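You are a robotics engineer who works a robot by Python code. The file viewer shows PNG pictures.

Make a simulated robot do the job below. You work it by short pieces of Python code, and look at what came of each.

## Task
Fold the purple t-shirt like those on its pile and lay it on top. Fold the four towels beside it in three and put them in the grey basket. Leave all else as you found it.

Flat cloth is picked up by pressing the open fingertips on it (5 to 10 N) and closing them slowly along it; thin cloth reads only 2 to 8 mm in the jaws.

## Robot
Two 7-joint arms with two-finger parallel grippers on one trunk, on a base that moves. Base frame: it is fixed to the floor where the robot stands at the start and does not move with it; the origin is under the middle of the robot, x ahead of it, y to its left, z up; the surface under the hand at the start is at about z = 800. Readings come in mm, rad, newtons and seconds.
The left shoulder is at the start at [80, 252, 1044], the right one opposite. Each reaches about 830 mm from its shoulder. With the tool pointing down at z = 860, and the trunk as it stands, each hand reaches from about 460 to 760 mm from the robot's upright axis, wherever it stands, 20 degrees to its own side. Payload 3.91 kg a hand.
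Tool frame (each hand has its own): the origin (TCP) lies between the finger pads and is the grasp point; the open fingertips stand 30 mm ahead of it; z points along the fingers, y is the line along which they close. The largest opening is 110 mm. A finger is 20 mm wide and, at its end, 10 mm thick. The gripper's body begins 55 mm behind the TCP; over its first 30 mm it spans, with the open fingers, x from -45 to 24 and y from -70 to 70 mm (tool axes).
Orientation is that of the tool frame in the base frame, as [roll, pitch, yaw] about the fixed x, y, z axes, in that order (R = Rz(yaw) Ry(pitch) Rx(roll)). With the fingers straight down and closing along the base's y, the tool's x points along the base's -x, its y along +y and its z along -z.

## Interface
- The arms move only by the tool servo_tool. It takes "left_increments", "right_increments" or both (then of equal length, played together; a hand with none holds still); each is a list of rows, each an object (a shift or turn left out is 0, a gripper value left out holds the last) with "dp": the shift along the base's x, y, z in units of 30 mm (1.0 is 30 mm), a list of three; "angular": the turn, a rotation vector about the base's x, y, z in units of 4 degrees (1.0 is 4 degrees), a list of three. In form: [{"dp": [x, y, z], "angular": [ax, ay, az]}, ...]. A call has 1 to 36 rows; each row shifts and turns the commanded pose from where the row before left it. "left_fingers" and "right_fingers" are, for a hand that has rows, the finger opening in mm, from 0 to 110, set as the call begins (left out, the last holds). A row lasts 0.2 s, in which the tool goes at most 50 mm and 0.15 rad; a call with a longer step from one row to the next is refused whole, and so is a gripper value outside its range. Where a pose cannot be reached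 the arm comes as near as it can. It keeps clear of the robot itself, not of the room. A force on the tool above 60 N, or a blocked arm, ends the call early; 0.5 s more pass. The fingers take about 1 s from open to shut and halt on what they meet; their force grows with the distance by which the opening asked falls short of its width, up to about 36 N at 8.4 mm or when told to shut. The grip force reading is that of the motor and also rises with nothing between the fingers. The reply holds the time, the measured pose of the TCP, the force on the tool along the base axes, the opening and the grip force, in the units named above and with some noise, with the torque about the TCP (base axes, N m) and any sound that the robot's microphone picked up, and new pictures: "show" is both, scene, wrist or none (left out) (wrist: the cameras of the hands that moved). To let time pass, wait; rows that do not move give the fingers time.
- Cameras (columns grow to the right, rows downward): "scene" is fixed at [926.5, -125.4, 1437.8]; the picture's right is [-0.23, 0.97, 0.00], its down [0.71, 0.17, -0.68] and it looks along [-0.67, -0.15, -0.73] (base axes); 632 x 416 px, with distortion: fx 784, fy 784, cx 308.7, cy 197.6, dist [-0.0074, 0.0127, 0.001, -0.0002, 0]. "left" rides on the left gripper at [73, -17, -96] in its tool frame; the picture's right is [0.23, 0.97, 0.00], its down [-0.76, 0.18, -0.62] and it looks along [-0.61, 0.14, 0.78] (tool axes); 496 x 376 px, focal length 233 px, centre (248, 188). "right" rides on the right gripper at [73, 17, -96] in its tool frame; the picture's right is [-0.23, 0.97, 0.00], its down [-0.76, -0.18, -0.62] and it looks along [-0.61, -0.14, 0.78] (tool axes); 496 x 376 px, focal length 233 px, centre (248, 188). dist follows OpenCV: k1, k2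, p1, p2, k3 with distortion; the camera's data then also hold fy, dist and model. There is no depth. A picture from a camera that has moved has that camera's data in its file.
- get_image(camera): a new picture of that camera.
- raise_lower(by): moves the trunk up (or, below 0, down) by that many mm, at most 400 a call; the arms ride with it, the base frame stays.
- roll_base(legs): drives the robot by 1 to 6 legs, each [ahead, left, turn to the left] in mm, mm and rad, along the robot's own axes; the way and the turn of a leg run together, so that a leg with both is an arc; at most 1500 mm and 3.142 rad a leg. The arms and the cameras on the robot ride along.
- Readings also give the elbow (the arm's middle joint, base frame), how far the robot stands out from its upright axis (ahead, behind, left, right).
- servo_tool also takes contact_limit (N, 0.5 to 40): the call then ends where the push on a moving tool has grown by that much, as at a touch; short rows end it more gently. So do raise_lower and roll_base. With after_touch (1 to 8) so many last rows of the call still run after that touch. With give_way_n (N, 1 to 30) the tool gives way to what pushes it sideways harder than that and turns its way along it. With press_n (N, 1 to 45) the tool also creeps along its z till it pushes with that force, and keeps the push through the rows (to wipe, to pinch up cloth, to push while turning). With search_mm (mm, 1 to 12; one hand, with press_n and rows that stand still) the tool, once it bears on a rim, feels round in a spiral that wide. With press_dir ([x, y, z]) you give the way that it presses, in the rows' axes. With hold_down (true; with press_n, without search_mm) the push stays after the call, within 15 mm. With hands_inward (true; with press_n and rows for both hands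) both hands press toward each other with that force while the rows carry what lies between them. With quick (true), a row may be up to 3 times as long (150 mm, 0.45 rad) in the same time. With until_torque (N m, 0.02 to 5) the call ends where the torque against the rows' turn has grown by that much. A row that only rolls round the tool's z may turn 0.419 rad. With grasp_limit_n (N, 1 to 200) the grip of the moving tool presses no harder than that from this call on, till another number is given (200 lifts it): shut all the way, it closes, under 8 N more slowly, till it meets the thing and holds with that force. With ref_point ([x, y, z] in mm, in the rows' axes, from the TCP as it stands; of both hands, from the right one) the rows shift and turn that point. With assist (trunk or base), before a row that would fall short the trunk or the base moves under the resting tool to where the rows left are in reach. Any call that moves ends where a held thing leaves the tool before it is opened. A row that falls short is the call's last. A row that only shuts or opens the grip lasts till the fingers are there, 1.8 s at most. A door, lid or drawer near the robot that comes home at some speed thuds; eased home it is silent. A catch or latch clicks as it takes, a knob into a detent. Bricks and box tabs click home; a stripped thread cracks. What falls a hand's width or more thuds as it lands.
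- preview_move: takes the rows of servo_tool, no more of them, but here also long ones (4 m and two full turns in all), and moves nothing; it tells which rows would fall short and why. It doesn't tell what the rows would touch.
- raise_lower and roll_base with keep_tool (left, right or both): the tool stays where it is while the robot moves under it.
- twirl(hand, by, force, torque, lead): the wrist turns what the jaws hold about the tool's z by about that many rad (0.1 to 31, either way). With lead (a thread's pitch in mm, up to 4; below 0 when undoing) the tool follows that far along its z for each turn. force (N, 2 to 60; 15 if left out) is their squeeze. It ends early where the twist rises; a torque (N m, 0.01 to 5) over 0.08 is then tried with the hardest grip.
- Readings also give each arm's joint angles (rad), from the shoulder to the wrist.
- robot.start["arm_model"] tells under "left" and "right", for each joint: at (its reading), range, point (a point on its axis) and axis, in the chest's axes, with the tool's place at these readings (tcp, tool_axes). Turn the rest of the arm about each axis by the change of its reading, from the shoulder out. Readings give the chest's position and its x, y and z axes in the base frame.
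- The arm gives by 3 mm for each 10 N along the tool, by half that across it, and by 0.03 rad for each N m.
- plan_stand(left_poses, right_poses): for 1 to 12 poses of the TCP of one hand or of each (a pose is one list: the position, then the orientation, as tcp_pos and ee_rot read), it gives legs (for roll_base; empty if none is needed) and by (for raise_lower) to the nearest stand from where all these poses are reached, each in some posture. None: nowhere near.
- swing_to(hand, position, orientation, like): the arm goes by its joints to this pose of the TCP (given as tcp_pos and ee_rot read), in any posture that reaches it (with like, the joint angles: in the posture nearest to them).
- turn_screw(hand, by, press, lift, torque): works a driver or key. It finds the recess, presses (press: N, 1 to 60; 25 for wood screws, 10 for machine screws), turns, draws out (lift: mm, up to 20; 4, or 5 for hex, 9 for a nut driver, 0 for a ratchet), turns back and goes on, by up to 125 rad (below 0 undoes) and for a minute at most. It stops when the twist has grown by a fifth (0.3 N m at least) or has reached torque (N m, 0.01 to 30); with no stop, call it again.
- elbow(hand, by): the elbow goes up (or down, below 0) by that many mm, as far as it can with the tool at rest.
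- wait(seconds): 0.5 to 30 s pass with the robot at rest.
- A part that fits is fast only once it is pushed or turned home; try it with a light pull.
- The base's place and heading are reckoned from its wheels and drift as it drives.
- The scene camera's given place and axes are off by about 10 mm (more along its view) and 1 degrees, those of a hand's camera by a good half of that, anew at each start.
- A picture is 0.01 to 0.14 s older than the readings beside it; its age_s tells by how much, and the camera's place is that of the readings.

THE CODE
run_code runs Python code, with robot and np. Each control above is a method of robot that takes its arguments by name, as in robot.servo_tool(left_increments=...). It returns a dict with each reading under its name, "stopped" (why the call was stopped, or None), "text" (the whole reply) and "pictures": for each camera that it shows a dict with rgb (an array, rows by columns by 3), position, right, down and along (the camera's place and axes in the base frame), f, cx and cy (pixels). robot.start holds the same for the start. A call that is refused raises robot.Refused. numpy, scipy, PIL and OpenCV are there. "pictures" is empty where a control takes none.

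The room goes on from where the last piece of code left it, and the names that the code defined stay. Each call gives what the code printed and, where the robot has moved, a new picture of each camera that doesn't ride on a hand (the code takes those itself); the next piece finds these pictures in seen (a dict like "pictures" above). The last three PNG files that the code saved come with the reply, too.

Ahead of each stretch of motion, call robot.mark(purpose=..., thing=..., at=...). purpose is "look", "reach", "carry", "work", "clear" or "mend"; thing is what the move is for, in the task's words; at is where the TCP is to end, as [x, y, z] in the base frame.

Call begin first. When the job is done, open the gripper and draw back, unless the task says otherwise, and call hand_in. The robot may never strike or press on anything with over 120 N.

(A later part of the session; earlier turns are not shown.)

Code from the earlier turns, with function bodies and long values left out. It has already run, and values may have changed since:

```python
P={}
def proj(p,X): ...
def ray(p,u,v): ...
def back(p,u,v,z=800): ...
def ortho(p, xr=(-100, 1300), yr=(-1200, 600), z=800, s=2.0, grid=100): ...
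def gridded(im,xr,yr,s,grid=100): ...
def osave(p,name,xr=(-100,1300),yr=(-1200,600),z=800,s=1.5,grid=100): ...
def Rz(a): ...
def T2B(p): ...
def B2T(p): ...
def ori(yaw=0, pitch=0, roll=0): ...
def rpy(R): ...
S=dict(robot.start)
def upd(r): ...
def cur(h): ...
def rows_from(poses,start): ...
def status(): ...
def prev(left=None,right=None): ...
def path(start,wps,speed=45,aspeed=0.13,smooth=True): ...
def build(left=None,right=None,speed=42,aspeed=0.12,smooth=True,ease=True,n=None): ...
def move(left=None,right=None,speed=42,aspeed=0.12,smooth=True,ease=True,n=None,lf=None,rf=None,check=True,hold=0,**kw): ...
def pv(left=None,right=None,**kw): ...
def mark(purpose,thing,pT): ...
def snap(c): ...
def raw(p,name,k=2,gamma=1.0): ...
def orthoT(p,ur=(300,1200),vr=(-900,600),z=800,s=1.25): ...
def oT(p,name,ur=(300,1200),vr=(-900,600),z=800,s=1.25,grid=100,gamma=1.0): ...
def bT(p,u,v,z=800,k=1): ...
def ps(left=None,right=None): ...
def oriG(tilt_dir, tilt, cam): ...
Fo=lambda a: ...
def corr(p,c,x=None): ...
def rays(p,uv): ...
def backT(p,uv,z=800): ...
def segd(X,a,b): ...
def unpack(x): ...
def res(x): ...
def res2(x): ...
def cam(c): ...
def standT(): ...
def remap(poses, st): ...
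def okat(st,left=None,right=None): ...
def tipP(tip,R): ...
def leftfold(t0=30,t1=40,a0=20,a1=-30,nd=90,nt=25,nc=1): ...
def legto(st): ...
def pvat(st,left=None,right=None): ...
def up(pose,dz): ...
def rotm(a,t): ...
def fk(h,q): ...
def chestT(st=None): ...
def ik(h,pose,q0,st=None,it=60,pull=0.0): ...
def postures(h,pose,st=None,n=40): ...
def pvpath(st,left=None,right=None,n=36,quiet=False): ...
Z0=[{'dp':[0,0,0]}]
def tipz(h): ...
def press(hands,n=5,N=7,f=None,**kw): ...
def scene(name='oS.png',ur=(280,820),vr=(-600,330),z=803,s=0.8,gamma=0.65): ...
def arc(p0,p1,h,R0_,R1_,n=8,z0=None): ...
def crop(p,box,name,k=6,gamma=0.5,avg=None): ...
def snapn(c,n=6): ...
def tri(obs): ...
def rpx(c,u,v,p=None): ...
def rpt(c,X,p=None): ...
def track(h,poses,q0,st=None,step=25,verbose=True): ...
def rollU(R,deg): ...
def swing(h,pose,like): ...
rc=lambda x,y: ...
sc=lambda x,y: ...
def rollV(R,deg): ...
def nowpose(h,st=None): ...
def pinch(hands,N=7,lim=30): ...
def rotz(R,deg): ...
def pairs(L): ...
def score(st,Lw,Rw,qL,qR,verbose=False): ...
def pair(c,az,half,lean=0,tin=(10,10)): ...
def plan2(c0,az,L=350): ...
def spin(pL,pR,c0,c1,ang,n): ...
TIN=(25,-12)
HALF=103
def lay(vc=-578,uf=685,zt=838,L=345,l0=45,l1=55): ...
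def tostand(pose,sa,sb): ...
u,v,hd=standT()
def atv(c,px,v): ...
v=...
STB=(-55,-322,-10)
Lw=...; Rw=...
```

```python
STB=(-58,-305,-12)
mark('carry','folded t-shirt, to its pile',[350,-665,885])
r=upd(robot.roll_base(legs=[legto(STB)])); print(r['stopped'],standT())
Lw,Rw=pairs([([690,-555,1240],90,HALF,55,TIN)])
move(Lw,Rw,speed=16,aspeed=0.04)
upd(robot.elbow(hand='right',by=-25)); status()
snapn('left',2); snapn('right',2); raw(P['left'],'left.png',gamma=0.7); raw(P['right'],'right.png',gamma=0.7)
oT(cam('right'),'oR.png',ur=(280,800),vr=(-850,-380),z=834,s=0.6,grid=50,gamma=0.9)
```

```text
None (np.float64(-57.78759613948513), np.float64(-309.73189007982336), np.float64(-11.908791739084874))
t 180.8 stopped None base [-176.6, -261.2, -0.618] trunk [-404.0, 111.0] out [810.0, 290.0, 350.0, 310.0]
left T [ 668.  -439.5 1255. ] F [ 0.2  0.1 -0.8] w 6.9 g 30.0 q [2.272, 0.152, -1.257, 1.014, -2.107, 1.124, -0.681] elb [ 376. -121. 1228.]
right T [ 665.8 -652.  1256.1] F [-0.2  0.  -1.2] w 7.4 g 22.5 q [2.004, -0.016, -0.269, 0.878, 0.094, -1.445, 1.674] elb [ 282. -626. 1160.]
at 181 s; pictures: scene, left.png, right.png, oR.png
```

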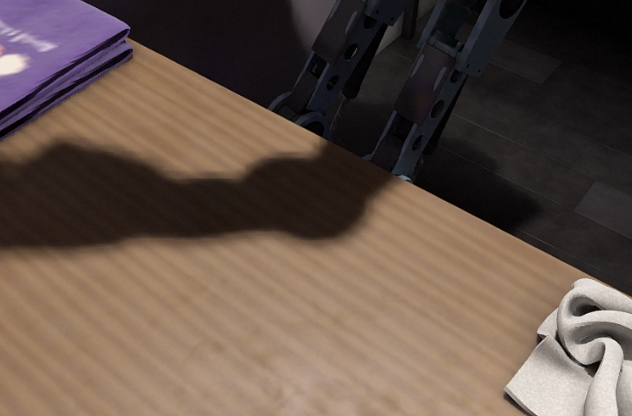

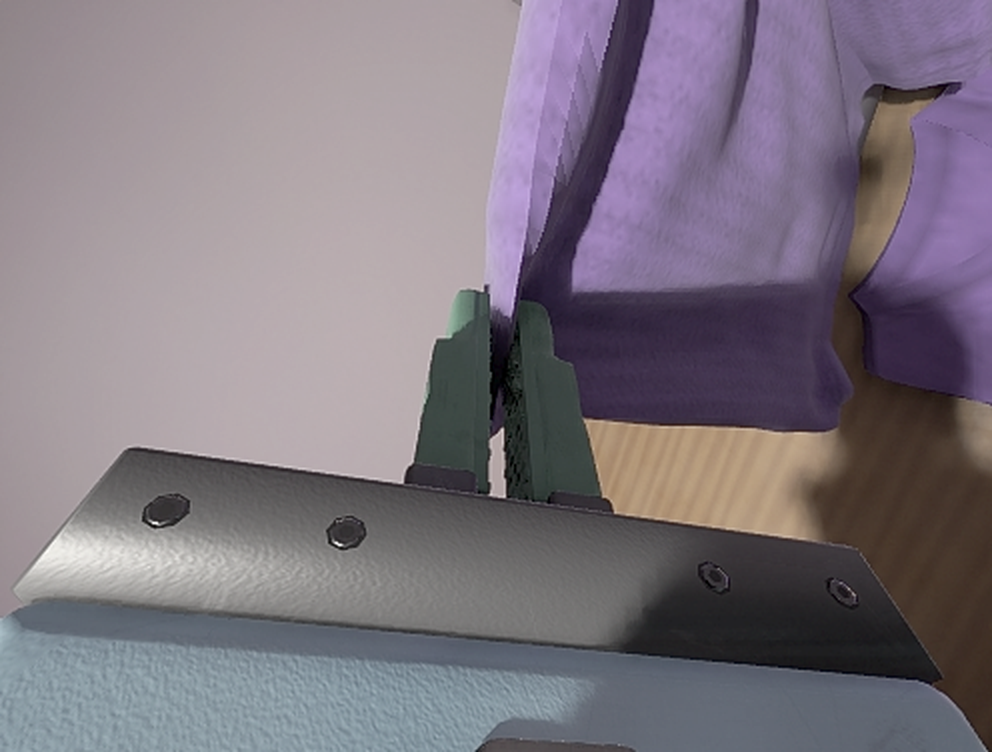

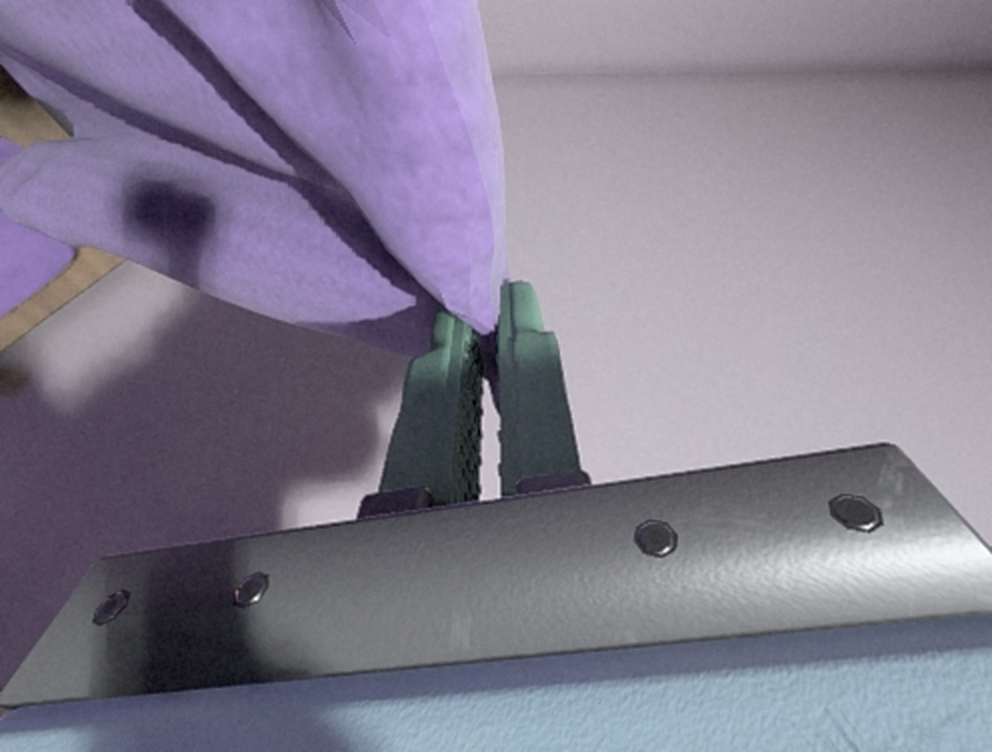

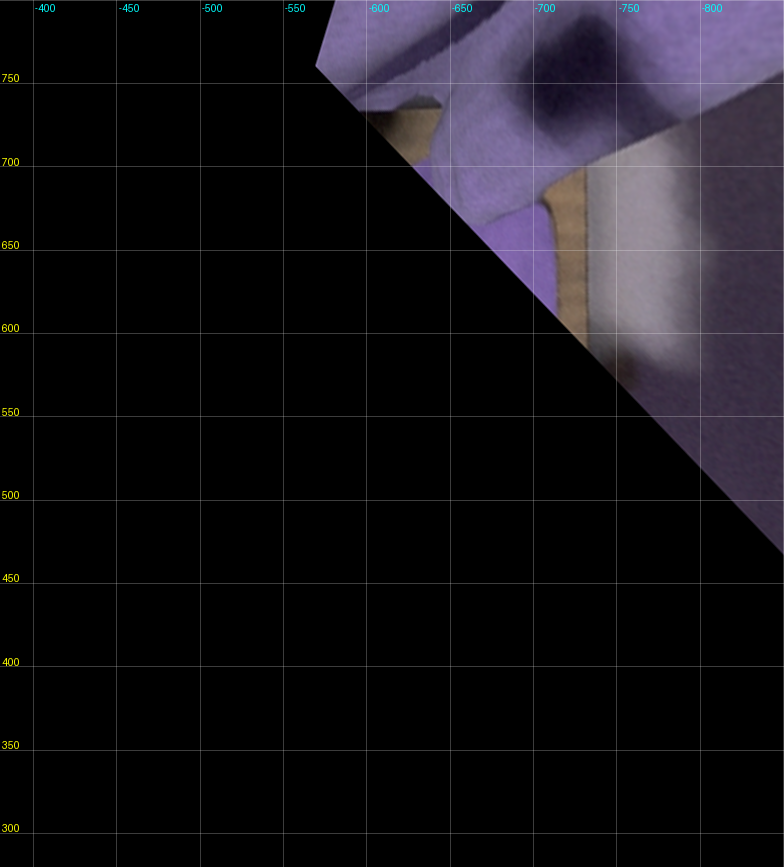

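```python
for z in(826,834): print([bT(cam('left'),*p,z=z,k=2).round(0) for p in [(850,295),(912,120),(866,372),(990,405)]])
def laydown(vc,un):
    return pairs([([un-2,vc,1212],90,HALF,55,TIN),([un-18,vc,1181],90,HALF,55,TIN),([un-70,vc,1135],90,HALF,55,TIN),([un-150,vc,1070],90,HALF,55,TIN),([un-235,vc,990],90,HALF,55,TIN),([un-300,vc,915],90,HALF,55,TIN),([un-338,vc,868],90,HALF,55,TIN)])
Lw,Rw=laydown(-568,695)
for h,W in(('left',Lw),('right',Rw)): print(h); o_=track(h,[nowpose(h)]+W,S[h+'_joint angles'])
_=pv(Lw,Rw,speed=25)
```

```text
[array([ 688., -513.,  826.]), array([ 689., -659.,  826.]), array([ 657., -450.,  826.]), array([ 579., -447.,  826.])]
[array([ 687., -512.,  834.]), array([ 687., -656.,  834.]), array([ 656., -450.,  834.]), array([ 579., -447.,  834.])]
left
  [ 2.27  0.15 -1.26  1.02 -2.11  1.12 -0.68] err 0 elb [ 377. -121. 1228.] wr [ 527. -359. 1354.]
  [ 2.23  0.14 -1.28  1.02 -2.15  1.09 -0.64] err 0 elb [ 379. -127. 1214.] wr [ 530. -372. 1326.]
  [ 2.18  0.19 -1.31  1.18 -2.21  1.1  -0.53] err 0 elb [ 385. -109. 1197.] wr [ 514. -372. 1295.]
  [ 2.12  0.28 -1.36  1.48 -2.33  1.18 -0.3 ] err 0 elb [ 390.  -81. 1174.] wr [ 462. -372. 1249.]
  [ 2.02  0.33 -1.43  1.82 -2.5   1.32 -0.04] err 0 elb [ 391.  -67. 1141.] wr [ 382. -372. 1184.]
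  [ 1.89  0.29 -1.55  2.06 -2.72  1.49  0.19] err 0 elb [ 388.  -77. 1094.] wr [ 297. -372. 1104.]
  [ 1.88  0.19 -1.82  2.14 -2.86  1.58  0.47] err 0 elb [ 385. -109. 1083.] wr [ 232. -372. 1029.]
  [ 1.98  0.04 -2.07  2.14 -2.86  1.61  0.77] err 0 elb [ 379. -159. 1107.] wr [ 194. -372.  982.]
right
  [ 2.01 -0.02 -0.27  0.88  0.09 -1.45  1.67] err 0 elb [ 282. -626. 1160.] wr [ 514. -612. 1363.]
  [ 1.93  0.01 -0.26  0.93  0.1  -1.42  1.67] err 0 elb [ 281. -635. 1136.] wr [ 517. -625. 1335.]
  [ 1.81  0.04 -0.27  1.12  0.09 -1.48  1.68] err 0 elb [ 276. -643. 1094.] wr [ 501. -625. 1304.]
  [ 1.58  0.1  -0.26  1.48  0.09 -1.61  1.7 ] err 0 elb [ 253. -658. 1022.] wr [ 449. -625. 1258.]
  [ 1.29  0.17 -0.24  1.9   0.1  -1.72  1.73] err 0 elb [ 200. -674.  940.] wr [ 369. -625. 1193.]
  [ 0.94  0.26 -0.2   2.23  0.09 -1.7   1.76] err 0 elb [ 108. -682.  866.] wr [ 284. -625. 1113.]
  [ 0.58  0.32 -0.16  2.4   0.04 -1.52  1.8 ] err 0 elb [  -1. -681.  829.] wr [ 219. -625. 1038.]
  [ 0.35  0.35 -0.14  2.44 -0.   -1.34  1.82] err 0 elb [ -74. -675.  824.] wr [ 181. -625.  991.]
22 every row is in reach
at 183 s; pictures: scene
```

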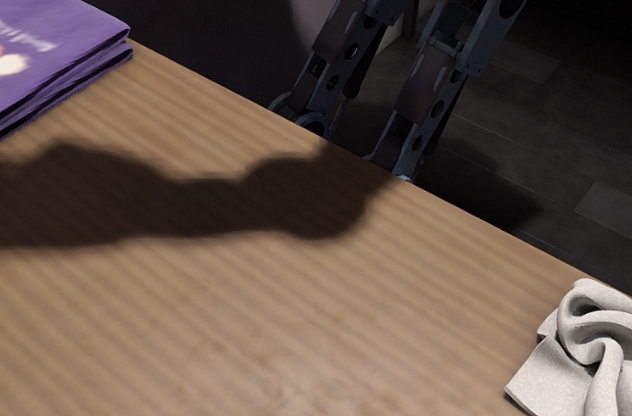

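```python
Lw,Rw=laydown(-579,688)
for j2,j3,j5 in((-0.08,-0.1,-0.08),(-0.14,0.05,-0.22),(-0.2,0.18,-0.35)):
    q,e,pT,pc=ik('right',nowpose('right'),[2.0,j2,j3,0.88,j5,-1.45,1.6]); o_=track('right',[nowpose('right')]+Rw,q,verbose=False)
    c,C=chestT(); print(q.round(2),[(x[2][3].round(0)).tolist() for x in o_[::4]],'end',o_[-1][0].round(2),(C.T@(o_[-1][2][3]-c)).round(0))
```

```text
[ 1.99 -0.09 -0.1   0.88 -0.07 -1.45  1.59] [[285.0, -606.0, 1156.0], [257.0, -625.0, 1012.0], [205.0, -627.0, 928.0], [114.0, -622.0, 852.0], [-34.0, -602.0, 808.0]] end [ 0.32  0.09  0.04  2.45  0.04 -1.33  1.51] [ 151. -282. -306.]
[ 1.99 -0.15  0.04  0.88 -0.19 -1.44  1.53] [[286.0, -590.0, 1156.0], [261.0, -593.0, 1012.0], [211.0, -584.0, 929.0], [124.0, -570.0, 853.0], [-17.0, -543.0, 809.0]] end [ 0.33 -0.11  0.13  2.45  0.03 -1.34  1.29] [ 156. -221. -304.]
[ 1.99 -0.21  0.16  0.88 -0.3  -1.42  1.47] [[287.0, -576.0, 1158.0], [264.0, -564.0, 1017.0], [217.0, -546.0, 936.0], [135.0, -524.0, 864.0], [3.0, -492.0, 819.0]] end [ 0.36 -0.28  0.22  2.45  0.03 -1.34  1.1 ] [ 162. -166. -290.]
at 183 s; pictures: none, as the robot has not moved
```

```python
mark('carry','folded t-shirt, to its pile',[330,-676,885])
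swing('right',nowpose('right'),[1.99,-0.10,-0.08,0.88,-0.09,-1.45,1.58]); status()
o_=track('right',[nowpose('right')]+Rw,S['right_joint angles'],verbose=False); ev=min(x[2][3,1] for x in o_); print('elbow',ev)
t=pv(Lw,Rw,speed=25)
if 'short' not in t and ev>-645:
    move(Lw[:5],Rw[:5],speed=24); status()
    snapn('left',2); snapn('right',2); raw(P['left'],'left.png',gamma=0.7); raw(P['right'],'right.png',gamma=0.7)
```

```text
t 183.7 stopped None base [-176.6, -261.2, -0.618] trunk [-404.0, 111.0] out [810.0, 290.0, 350.0, 310.0]
left T [ 667.6 -439.8 1255.2] F [ 0.4 -0.2 -0.9] w 6.9 g 29.2 q [2.271, 0.152, -1.257, 1.014, -2.107, 1.124, -0.681] elb [ 376. -121. 1228.]
right T [ 665.8 -652.5 1256. ] F [-0.3  0.1 -1.3] w 7.4 g 22.6 q [1.986, -0.101, -0.072, 0.88, -0.087, -1.443, 1.58] elb [ 285. -603. 1155.]
elbow -619.8467618754107
23 every row is in reach
t 187.6 stopped None base [-176.5, -261.1, -0.618] trunk [-404.0, 111.0] out [580.0, 290.0, 370.0, 310.0]
left T [ 430.8 -462.6 1006.2] F [ 0.3  0.1 -0.2] w 6.9 g 29.6 q [1.89, 0.257, -1.552, 2.044, -2.721, 1.511, 0.199] elb [ 388.  -90. 1094.]
right T [ 428.8 -675.  1007.3] F [ 0.  -0.1 -0.9] w 7.4 g 22.9 q [0.902, 0.007, -0.016, 2.246, -0.044, -1.719, 1.466] elb [ 118. -606.  852.]
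at 188 s; pictures: scene, left.png, right.png
```

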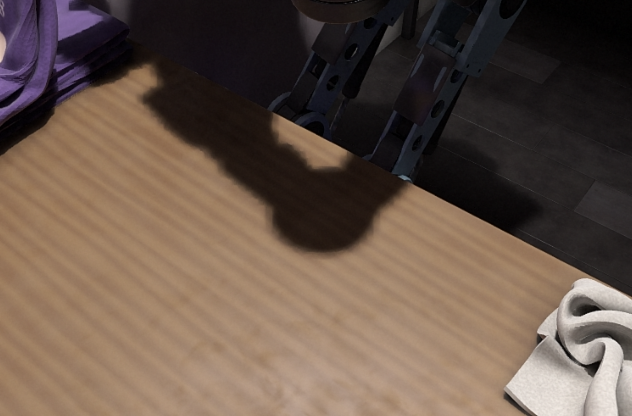

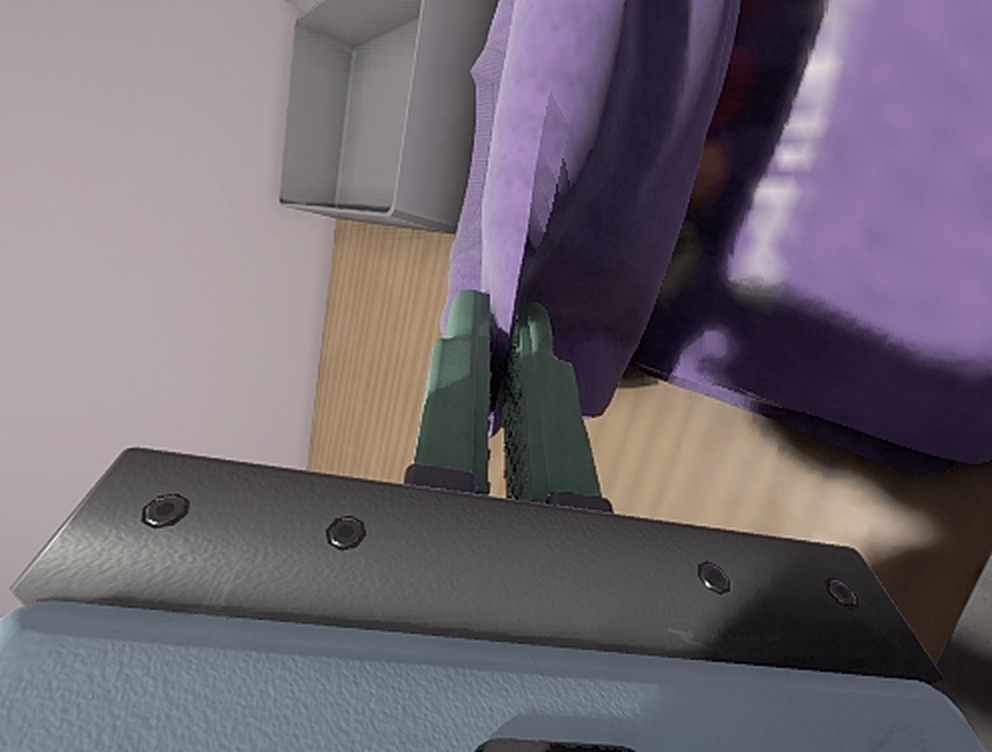

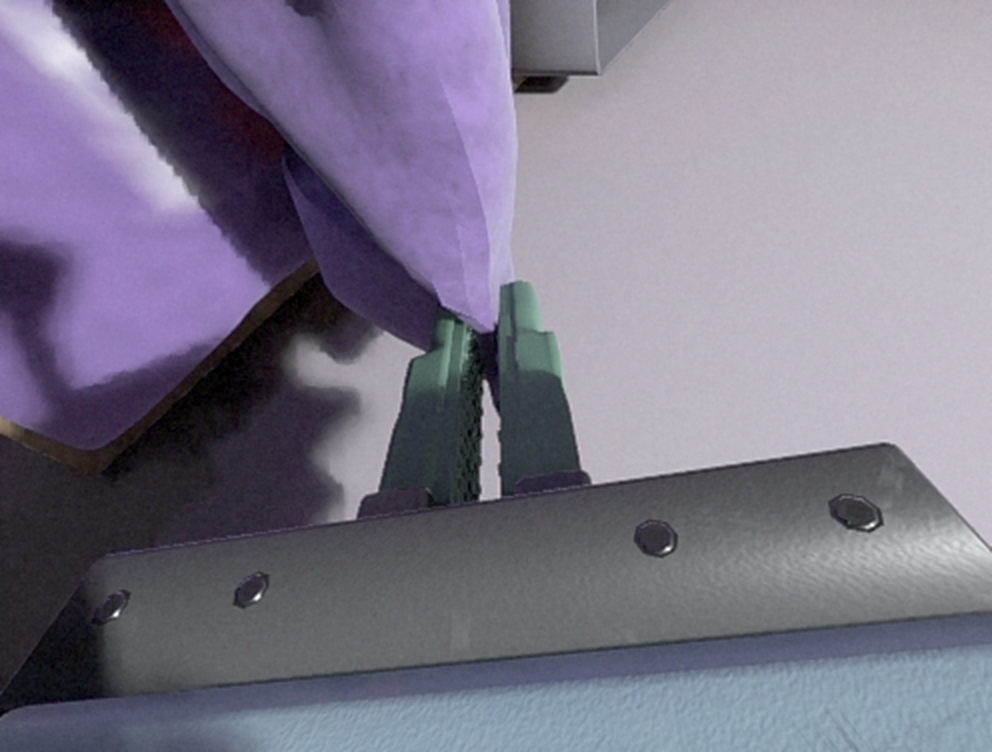

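```python
print('neck R',bT(cam('left'),472,70,z=850,k=2),'shoulder L',bT(cam('left'),441,330,z=845,k=2))
print('pile corner R',bT(cam('right'),92,450,z=830,k=2),bT(cam('right'),0,415,z=832,k=2),'table corner',bT(cam('right'),102,472,z=802,k=2),'pile L',bT(cam('left'),985,465,z=832,k=2))
```

```text
neck R [ 696.48373321 -647.01727733  850.        ] shoulder L [ 680.68246862 -433.06048715  845.        ]
pile corner R [ 351.2617222  -721.34129022  830.        ] [ 346.80730573 -685.64257382  832.        ] table corner [ 341.69240515 -749.49515871  802.        ] pile L [ 336.70872342 -457.83914728  832.        ]
at 188 s; pictures: none, as the robot has not moved
```

```python
Lw,Rw=pairs([([388,-580,915],90,HALF,55,TIN),([354,-580,866],90,HALF,56,TIN)])
move(Lw,Rw,speed=22); status()
snapn('scene',2); crop(P['scene'],(0,0,200,170),'c1.png',k=5,gamma=0.7)
mark('clear','folded t-shirt on its pile',[300,-640,1050])
Lw,Rw=pairs([([352,-580,866],90,HALF,56,TIN)]); move(Lw,Rw,n=2,lf=30,rf=30,hold=1)
Lw,Rw=pairs([([318,-580,892],90,HALF,56,TIN),([345,-560,1000],90,HALF,50,TIN),([470,-530,1130],90,HALF,40,TIN)])
o_=track('right',[nowpose('right')]+Rw,S['right_joint angles']); ev=min(x[2][3,1] for x in o_); print('elbow',ev)
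t=pv(Lw,Rw)
if 'short' not in t and ev>-650:
    move(Lw,Rw); status()
    snapn('left',3); snapn('right',3); raw(P['left'],'left.png',gamma=0.7); raw(P['right'],'right.png',gamma=0.7)
```

```text
t 192.4 stopped None base [-176.5, -261.2, -0.618] trunk [-404.0, 111.0] out [490.0, 290.0, 320.0, 330.0]
left T [ 332.  -464.6  880.9] F [0.8 0.  0. ] w 6.9 g 29.9 q [1.977, -0.014, -2.08, 2.094, -2.855, 1.616, 0.782] elb [ 375. -175. 1107.]
right T [ 330.4 -677.4  882.3] F [ 0.4 -0.  -0.3] w 7.4 g 22.4 q [0.319, 0.023, 0.07, 2.431, 0.038, -1.3, 1.435] elb [ -66. -575.  807.]
  [ 0.3   0.02  0.07  2.44  0.04 -1.28  1.43] err 0 elb [ -72. -574.  807.] wr [ 172. -637.  985.]
  [ 0.29  0.06  0.1   2.51  0.09 -1.35  1.45] err 20 elb [ -79. -588.  808.] wr [ 155. -644. 1002.]
  [ 0.93  0.46 -0.22  2.51  0.31 -2.01  1.97] err 22 elb [  83. -743.  886.] wr [ 204. -622. 1143.]
  [ 1.81  0.56 -0.77  1.95  0.83 -2.    2.32] err 0 elb [ 204. -786. 1096.] wr [ 332. -587. 1295.]
elbow -810.6112057319293
10 right hand would fall short: row 1, 2, 3, 4, 5 (row 1: joint 4 at its end (1 is at the shoulder); short by 4.0 mm and 0.0 rad; another posture of the arm reaches the last pose; with assist the robot looks for a place from which the rows are in reach)
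at 193 s; pictures: scene, c1.png
```

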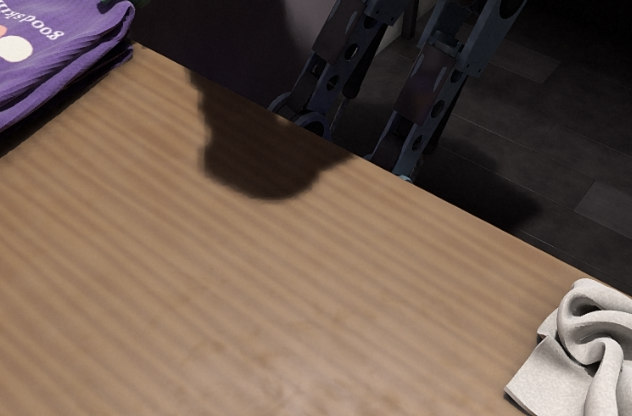

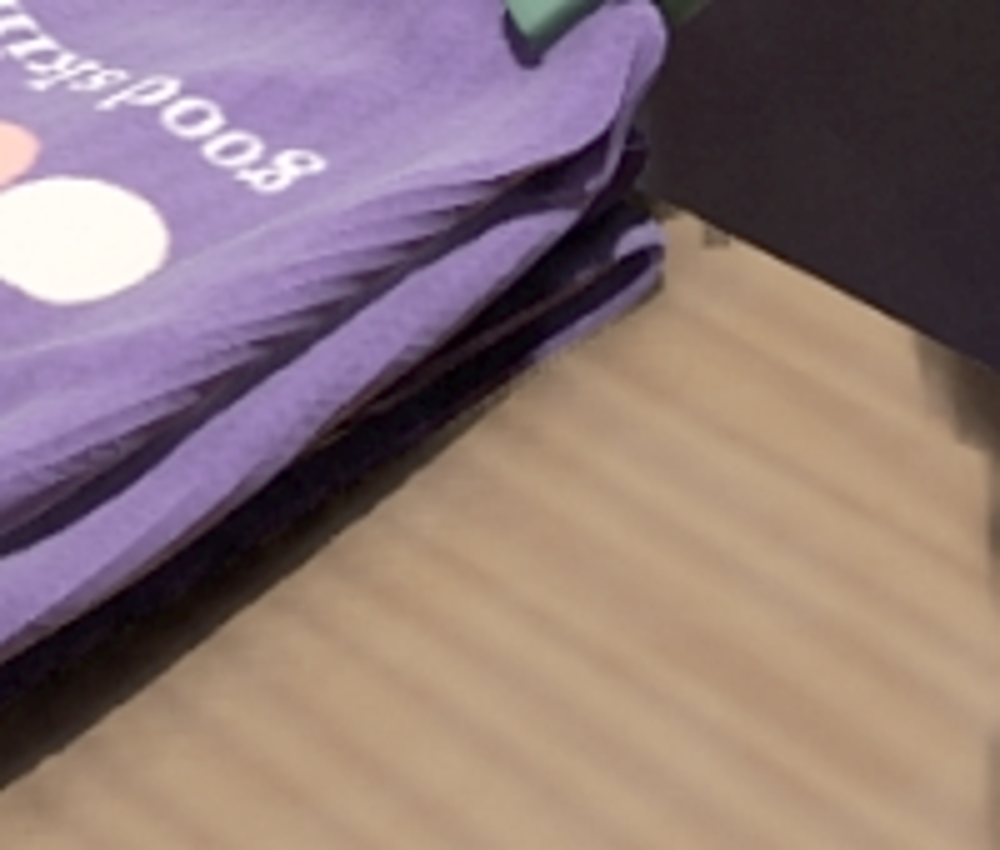

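```python
upd(robot.servo_tool(left_increments=Z0,right_increments=Z0,left_fingers=60,right_fingers=60))
snapn('scene',2); crop(P['scene'],(0,0,200,170),'c1.png',k=5,gamma=0.7)
u,v,hd=standT()
mark('clear','folded t-shirt on its pile',[230,-660,882])
r=upd(robot.roll_base(legs=[legto((u-110,v+10,hd))])); status()
snapn('left',3); snapn('right',3); raw(P['left'],'left.png',gamma=0.7); raw(P['right'],'right.png',gamma=0.7)
```

```text
t 195.6 stopped None base [-271.2, -207.9, -0.617] trunk [-403.0, 111.0] out [500.0, 290.0, 320.0, 330.0]
left T [ 218.3 -454.1  881.2] F [0.2 0.1 0. ] w 59.8 g 0.2 q [1.972, -0.016, -2.08, 2.1, -2.861, 1.628, 0.785] elb [ 264. -166. 1105.]
right T [ 216.9 -666.5  882.7] F [-0.2 -0.2 -0.6] w 60.3 g 0.0 q [0.302, 0.021, 0.072, 2.442, 0.038, -1.279, 1.433] elb [-183. -563.  807.]
at 196 s; pictures: scene, c1.png, left.png, right.png
```

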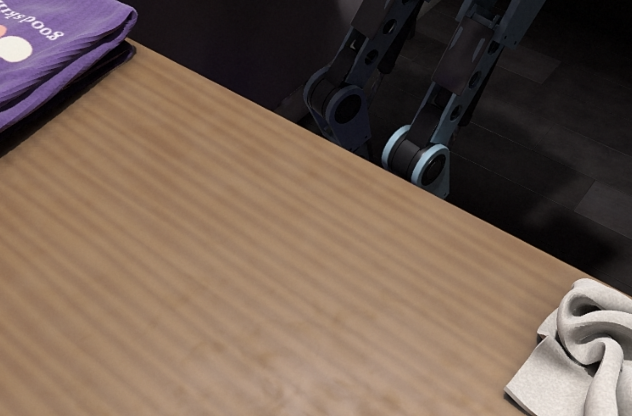

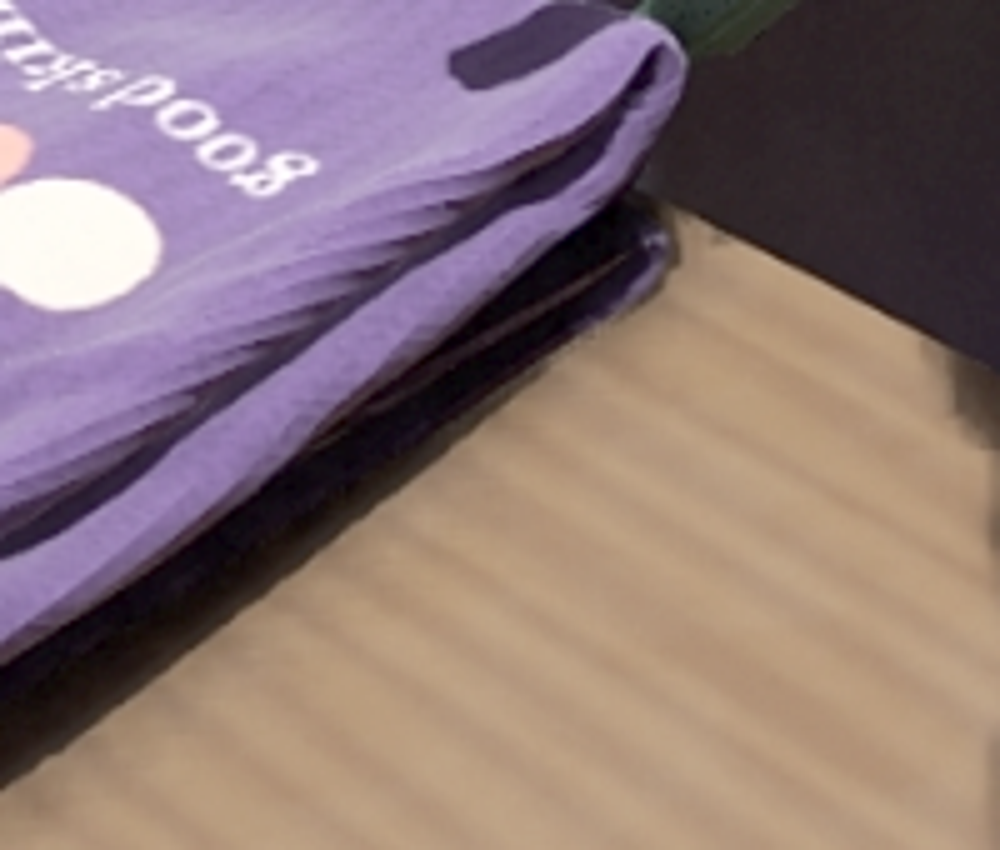

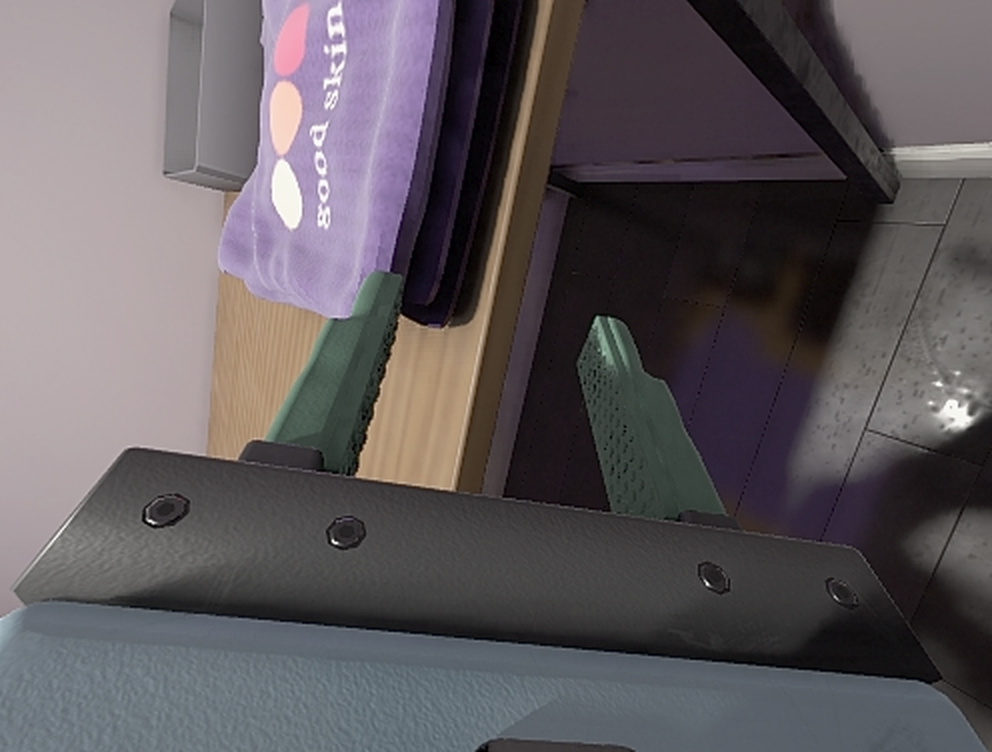

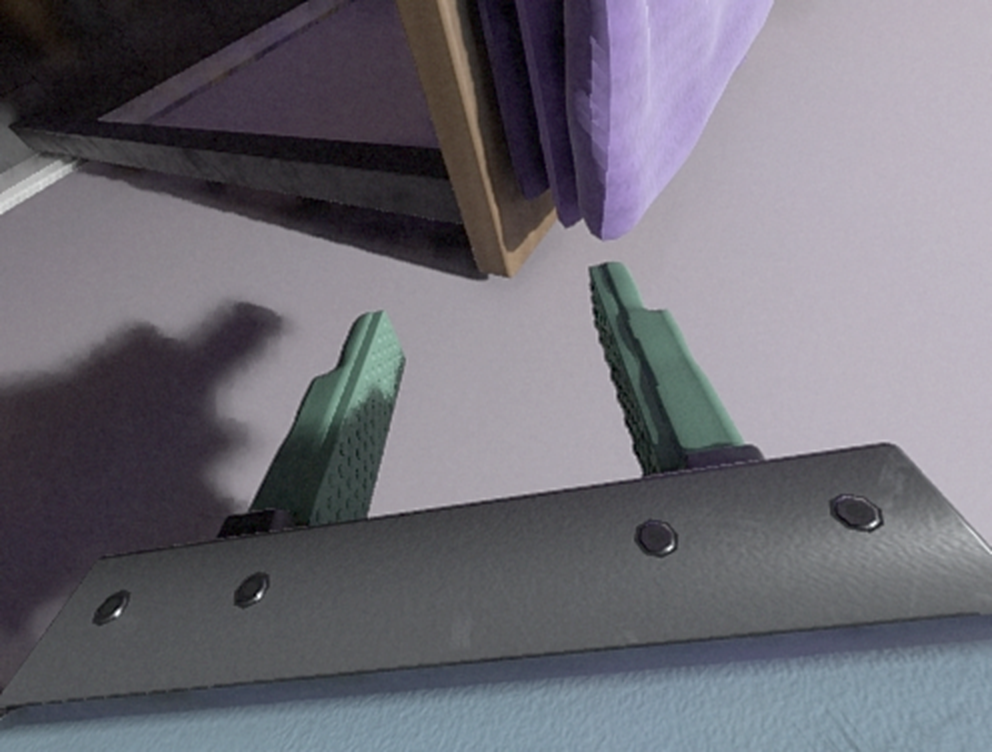

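```python
Lw=[tipP([270,-440,1000],oriG(-45,45,1)),tipP([420,-500,1150],oriG(-20,36,1))]
o_=track('left',[nowpose('left')]+Lw,S['left_joint angles'])
t=pv(left=Lw)
if 'short' not in t:
    mark('look','folded t-shirt on its pile',Lw[-1][0])
    move(left=Lw,lf=110); snapn('left',4); raw(P['left'],'left.png',gamma=0.8)
    oT(cam('left'),'oL.png',ur=(280,780),vr=(-830,-330),z=858,s=0.55,grid=50,gamma=0.8)
```

```text
[ 1.97 -0.02 -2.08  2.1  -2.86  1.63  0.79] err 0 elb [ 263. -166. 1105.] wr [  75. -374.  977.]
  [ 1.88  0.34 -1.39  2.22 -2.35  1.51  1.23] err 0 elb [ 277.  -50. 1098.] wr [ 160. -330. 1156.]
  [ 2.22 -0.04 -1.23  1.23 -2.07  1.66  1.04] err 0 elb [ 255. -173. 1213.] wr [ 298. -456. 1328.]
18 every row is in reach
at 200 s; pictures: scene, left.png, oL.png
```

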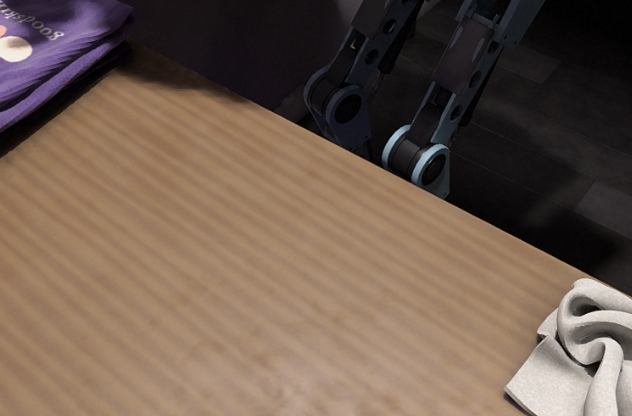

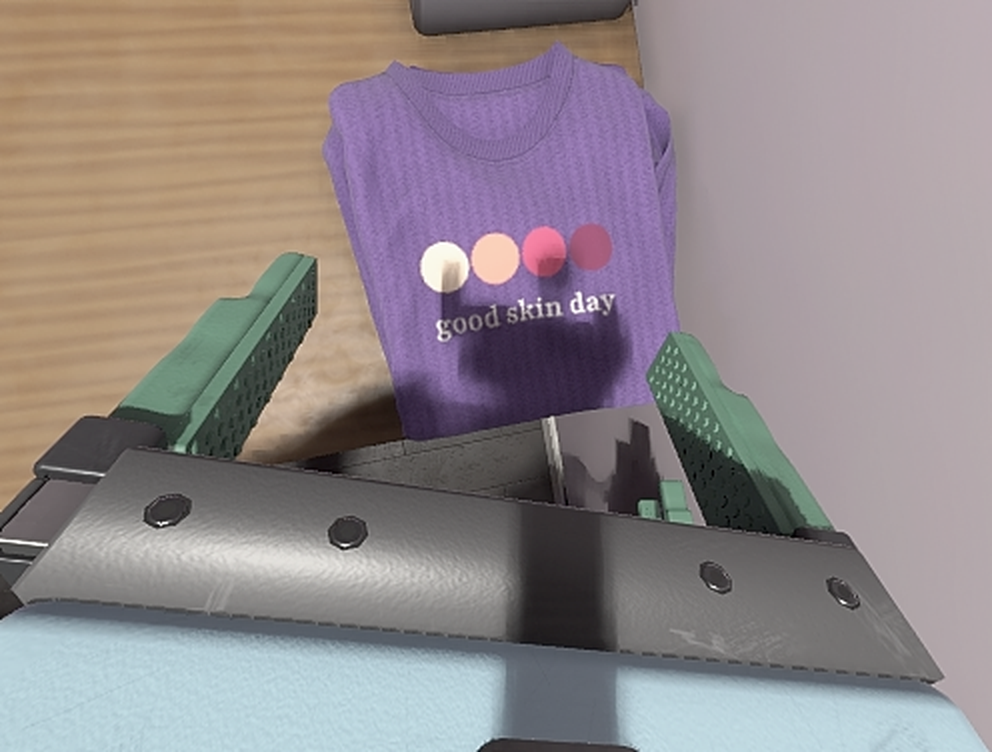

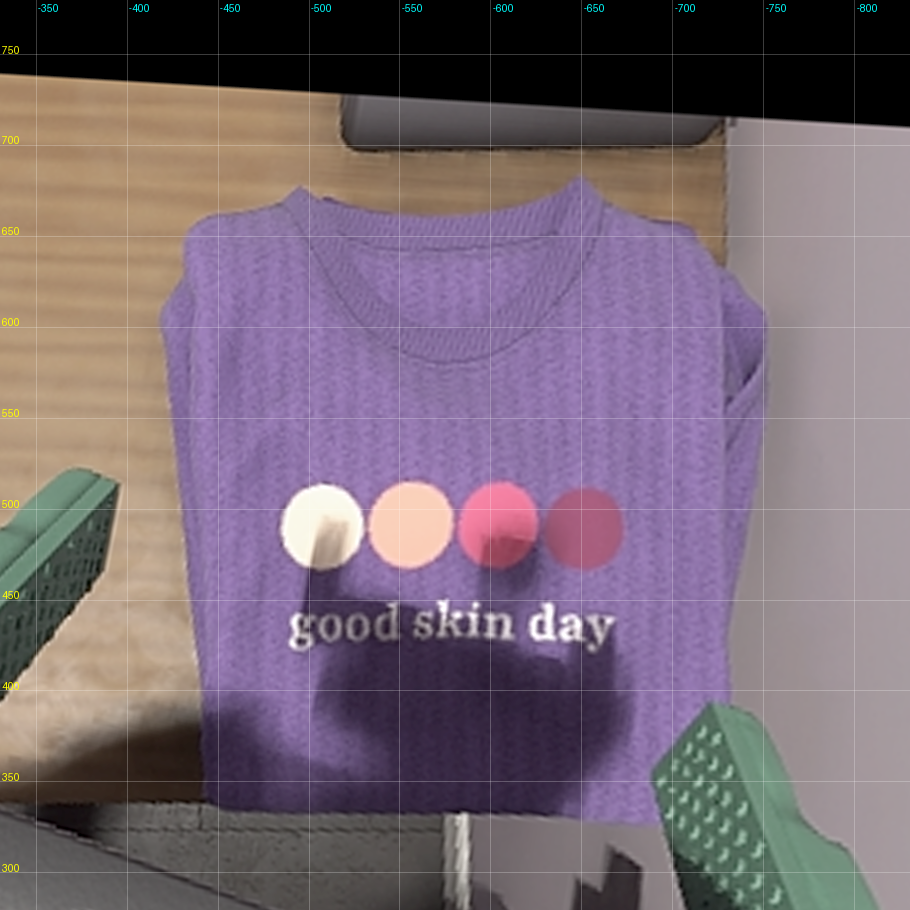

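```python
ST=(120,-130,0)
Rw=[tipP([330,-660,985],rollV(oriG(90,-12,1),55)),tipP([420,-630,1040],rollV(oriG(90,-12,1),45))]
o_=track('right',[nowpose('right')]+Rw,S['right_joint angles']); ev=min(x[2][3,1] for x in o_); print('elbow',ev)
Lw=[tipP([400,-170,1100],oriG(-20,25,1))]
t=pv(Lw,Rw)
O=rollV(oriG(90,-5,1),22)
_=track('right',[tostand(Rw[-1],standT(),ST),tipP([595,-385,900],O),tipP([595,-395,843],O),tipP([595,-435,843],O)],o_[-1][0],ST)
if 'short' not in t and ev>-660:
    mark('reach','folded t-shirt, bulging edge',[585,-390,870])
    move(Lw,Rw,rf=45)
    upd(robot.roll_base(legs=[legto(ST)])); status()
    snapn('left',3); snapn('right',3); raw(P['left'],'left.png',gamma=0.8); raw(P['right'],'right.png',gamma=0.8)
```

```text
[ 0.3   0.02  0.07  2.44  0.04 -1.28  1.43] err 0 elb [-183. -563.  808.] wr [  62. -626.  985.]
  [ 0.85 -0.02 -0.03  2.3  -0.07 -1.72  1.46] err 0 elb [  -4. -585.  845.] wr [ 154. -614. 1108.]
  [ 1.26 -0.09 -0.12  1.87 -0.16 -1.88  1.49] err 0 elb [ 102. -579.  932.] wr [ 268. -584. 1192.]
elbow -584.7537825233662
10 every row is in reach
  [ 1.26 -0.09 -0.12  1.87 -0.16 -1.88  1.49] err 0 elb [ 440. -349.  932.] wr [ 603. -320. 1192.]
  [ 0.82 -0.4   0.17  2.23 -0.56 -2.01  1.09] err 25 elb [ 319. -258.  863.] wr [ 512. -362. 1080.]
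  [ 0.76 -0.4   0.22  2.2  -0.49 -1.95  1.09] err 0 elb [ 301. -261.  854.] wr [ 513. -376. 1046.]
  [ 0.8  -0.33  0.32  2.2  -0.41 -1.97  1.03] err 0 elb [ 314. -285.  850.] wr [ 513. -416. 1046.]
t 204.8 stopped None base [61.0, -166.6, -0.416] trunk [-404.0, 110.0] out [670.0, 290.0, 570.0, 310.0]
left T [ 638.4  113.3 1127. ] F [ 0.2  0.3 -0.2] w 110.0 g 0.0 q [2.075, 0.894, -1.121, 1.97, -1.714, 1.742, 0.88] elb [ 416.  363. 1164.]
right T [ 740.8 -333.2 1061.2] F [-0.2 -0.1 -0.3] w 46.3 g 0.2 q [1.26, -0.098, -0.112, 1.869, -0.164, -1.878, 1.485] elb [ 440. -348.  932.]
at 205 s; pictures: scene, left.png, right.png
```

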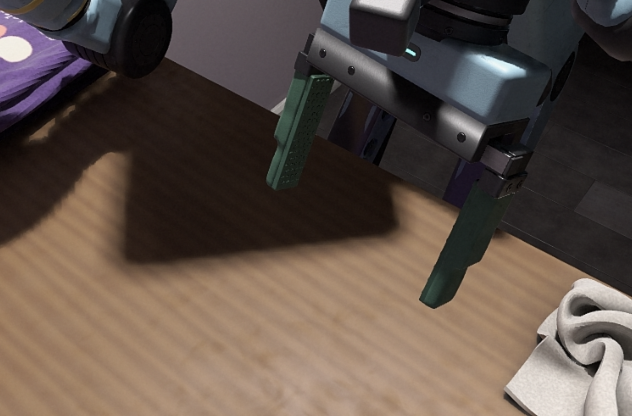

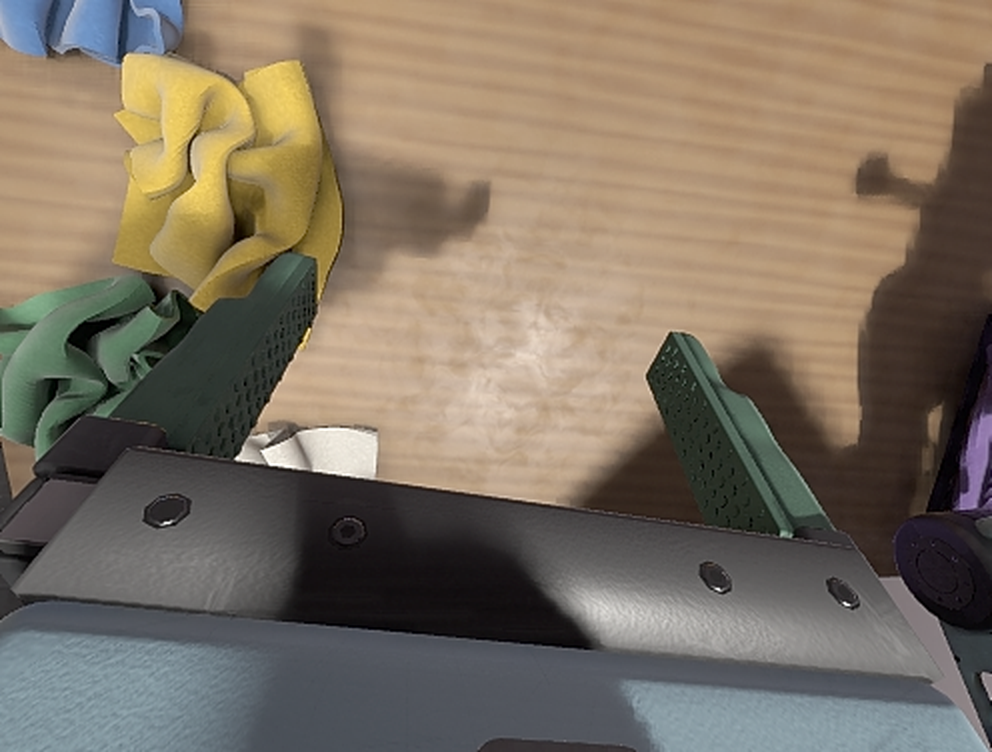

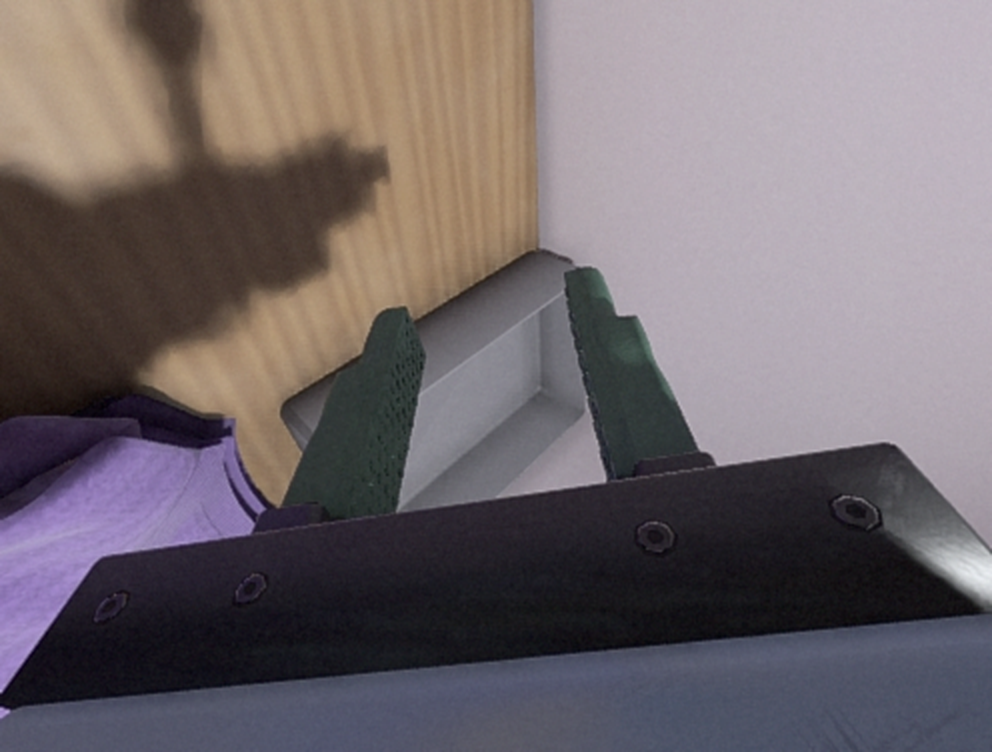

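```python
def jpath(h,q0,q1,st=None,n=12):
    c,C=chestT(st); out=[]
    for s in np.linspace(0,1,n):
        t,R,pts,_=fk(h,np.array(q0)*(1-s)+np.array(q1)*s); out.append((C@pts[3]+c,C@pts[5]+c,C@(t+30*R[:,2])+c))
    a=np.array(out); print('elbow min v',a[:,0,1].min().round(),'min z',a[:,0,2].min().round(),'| tip u',a[:,2,0].min().round(),a[:,2,0].max().round(),'v',a[:,2,1].min().round(),a[:,2,1].max().round(),'z',a[:,2,2].min().round(),a[:,2,2].max().round())
    return a
O=oriG(90,-8,1)
H=tipP([680,-290,990],O)
q,e,pT,_=ik('right',H,[2.45,0.5,-2.1,1.7,-1.3,1.3,-0.4]); print(q.round(2),e,pT[3]); _=jpath('right',S['right_joint angles'],q)
_=track('right',[H,tipP([597,-385,900],O),tipP([595,-395,841],O),tipP([595,-435,841],O)],q)
```

```text
[ 2.47  0.38 -2.04  1.46 -1.21  1.45 -0.63] 0.0006079893229700456 [ 475.87920285 -484.0017482  1264.79032867]
elbow min v -484.0 min z 931.0 | tip u 598.0 809.0 v -335.0 85.0 z 990.0 1391.0
  [ 2.47  0.38 -2.04  1.46 -1.21  1.45 -0.63] err 0 elb [ 476. -484. 1265.] wr [ 680. -259. 1208.]
  [ 2.47  0.72 -2.21  1.92 -1.43  1.27 -0.5 ] err 0 elb [ 430. -585. 1237.] wr [ 597. -354. 1118.]
  [ 2.36  0.72 -2.27  1.9  -1.54  1.17 -0.47] err 0 elb [ 440. -585. 1209.] wr [ 595. -364. 1059.]
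  [ 2.39  0.81 -2.3   1.9  -1.56  1.17 -0.56] err 0 elb [ 418. -610. 1207.] wr [ 595. -404. 1059.]
at 205 s; pictures: none, as the robot has not moved
```

```python
mark('reach','folded t-shirt, bulging edge',[595,-390,870])
H=tipP([640,-330,960],O)
swing('right',H,[2.47,0.55,-2.1,1.7,-1.3,1.35,-0.55]); status()
snapn('right',4); raw(P['right'],'right.png',gamma=0.7); oT(cam('right'),'oR.png',ur=(380,760),vr=(-650,-300),s=0.45,grid=25,z=845,gamma=0.7)
```

```text
t 210.5 stopped None base [61.3, -166.6, -0.416] trunk [-404.0, 110.0] out [580.0, 290.0, 570.0, 480.0]
left T [ 638.2  113.  1127.3] F [ 0.2  0.2 -0.1] w 110.0 g 0.1 q [2.072, 0.895, -1.122, 1.97, -1.716, 1.738, 0.88] elb [ 416.  363. 1165.]
right T [ 640.  -326.4  989.6] F [-0.3  0.5  0.1] w 46.3 g 0.0 q [2.457, 0.557, -2.053, 1.709, -1.311, 1.41, -0.541] elb [ 457. -537. 1252.]
at 211 s; pictures: scene, right.png, oR.png
```

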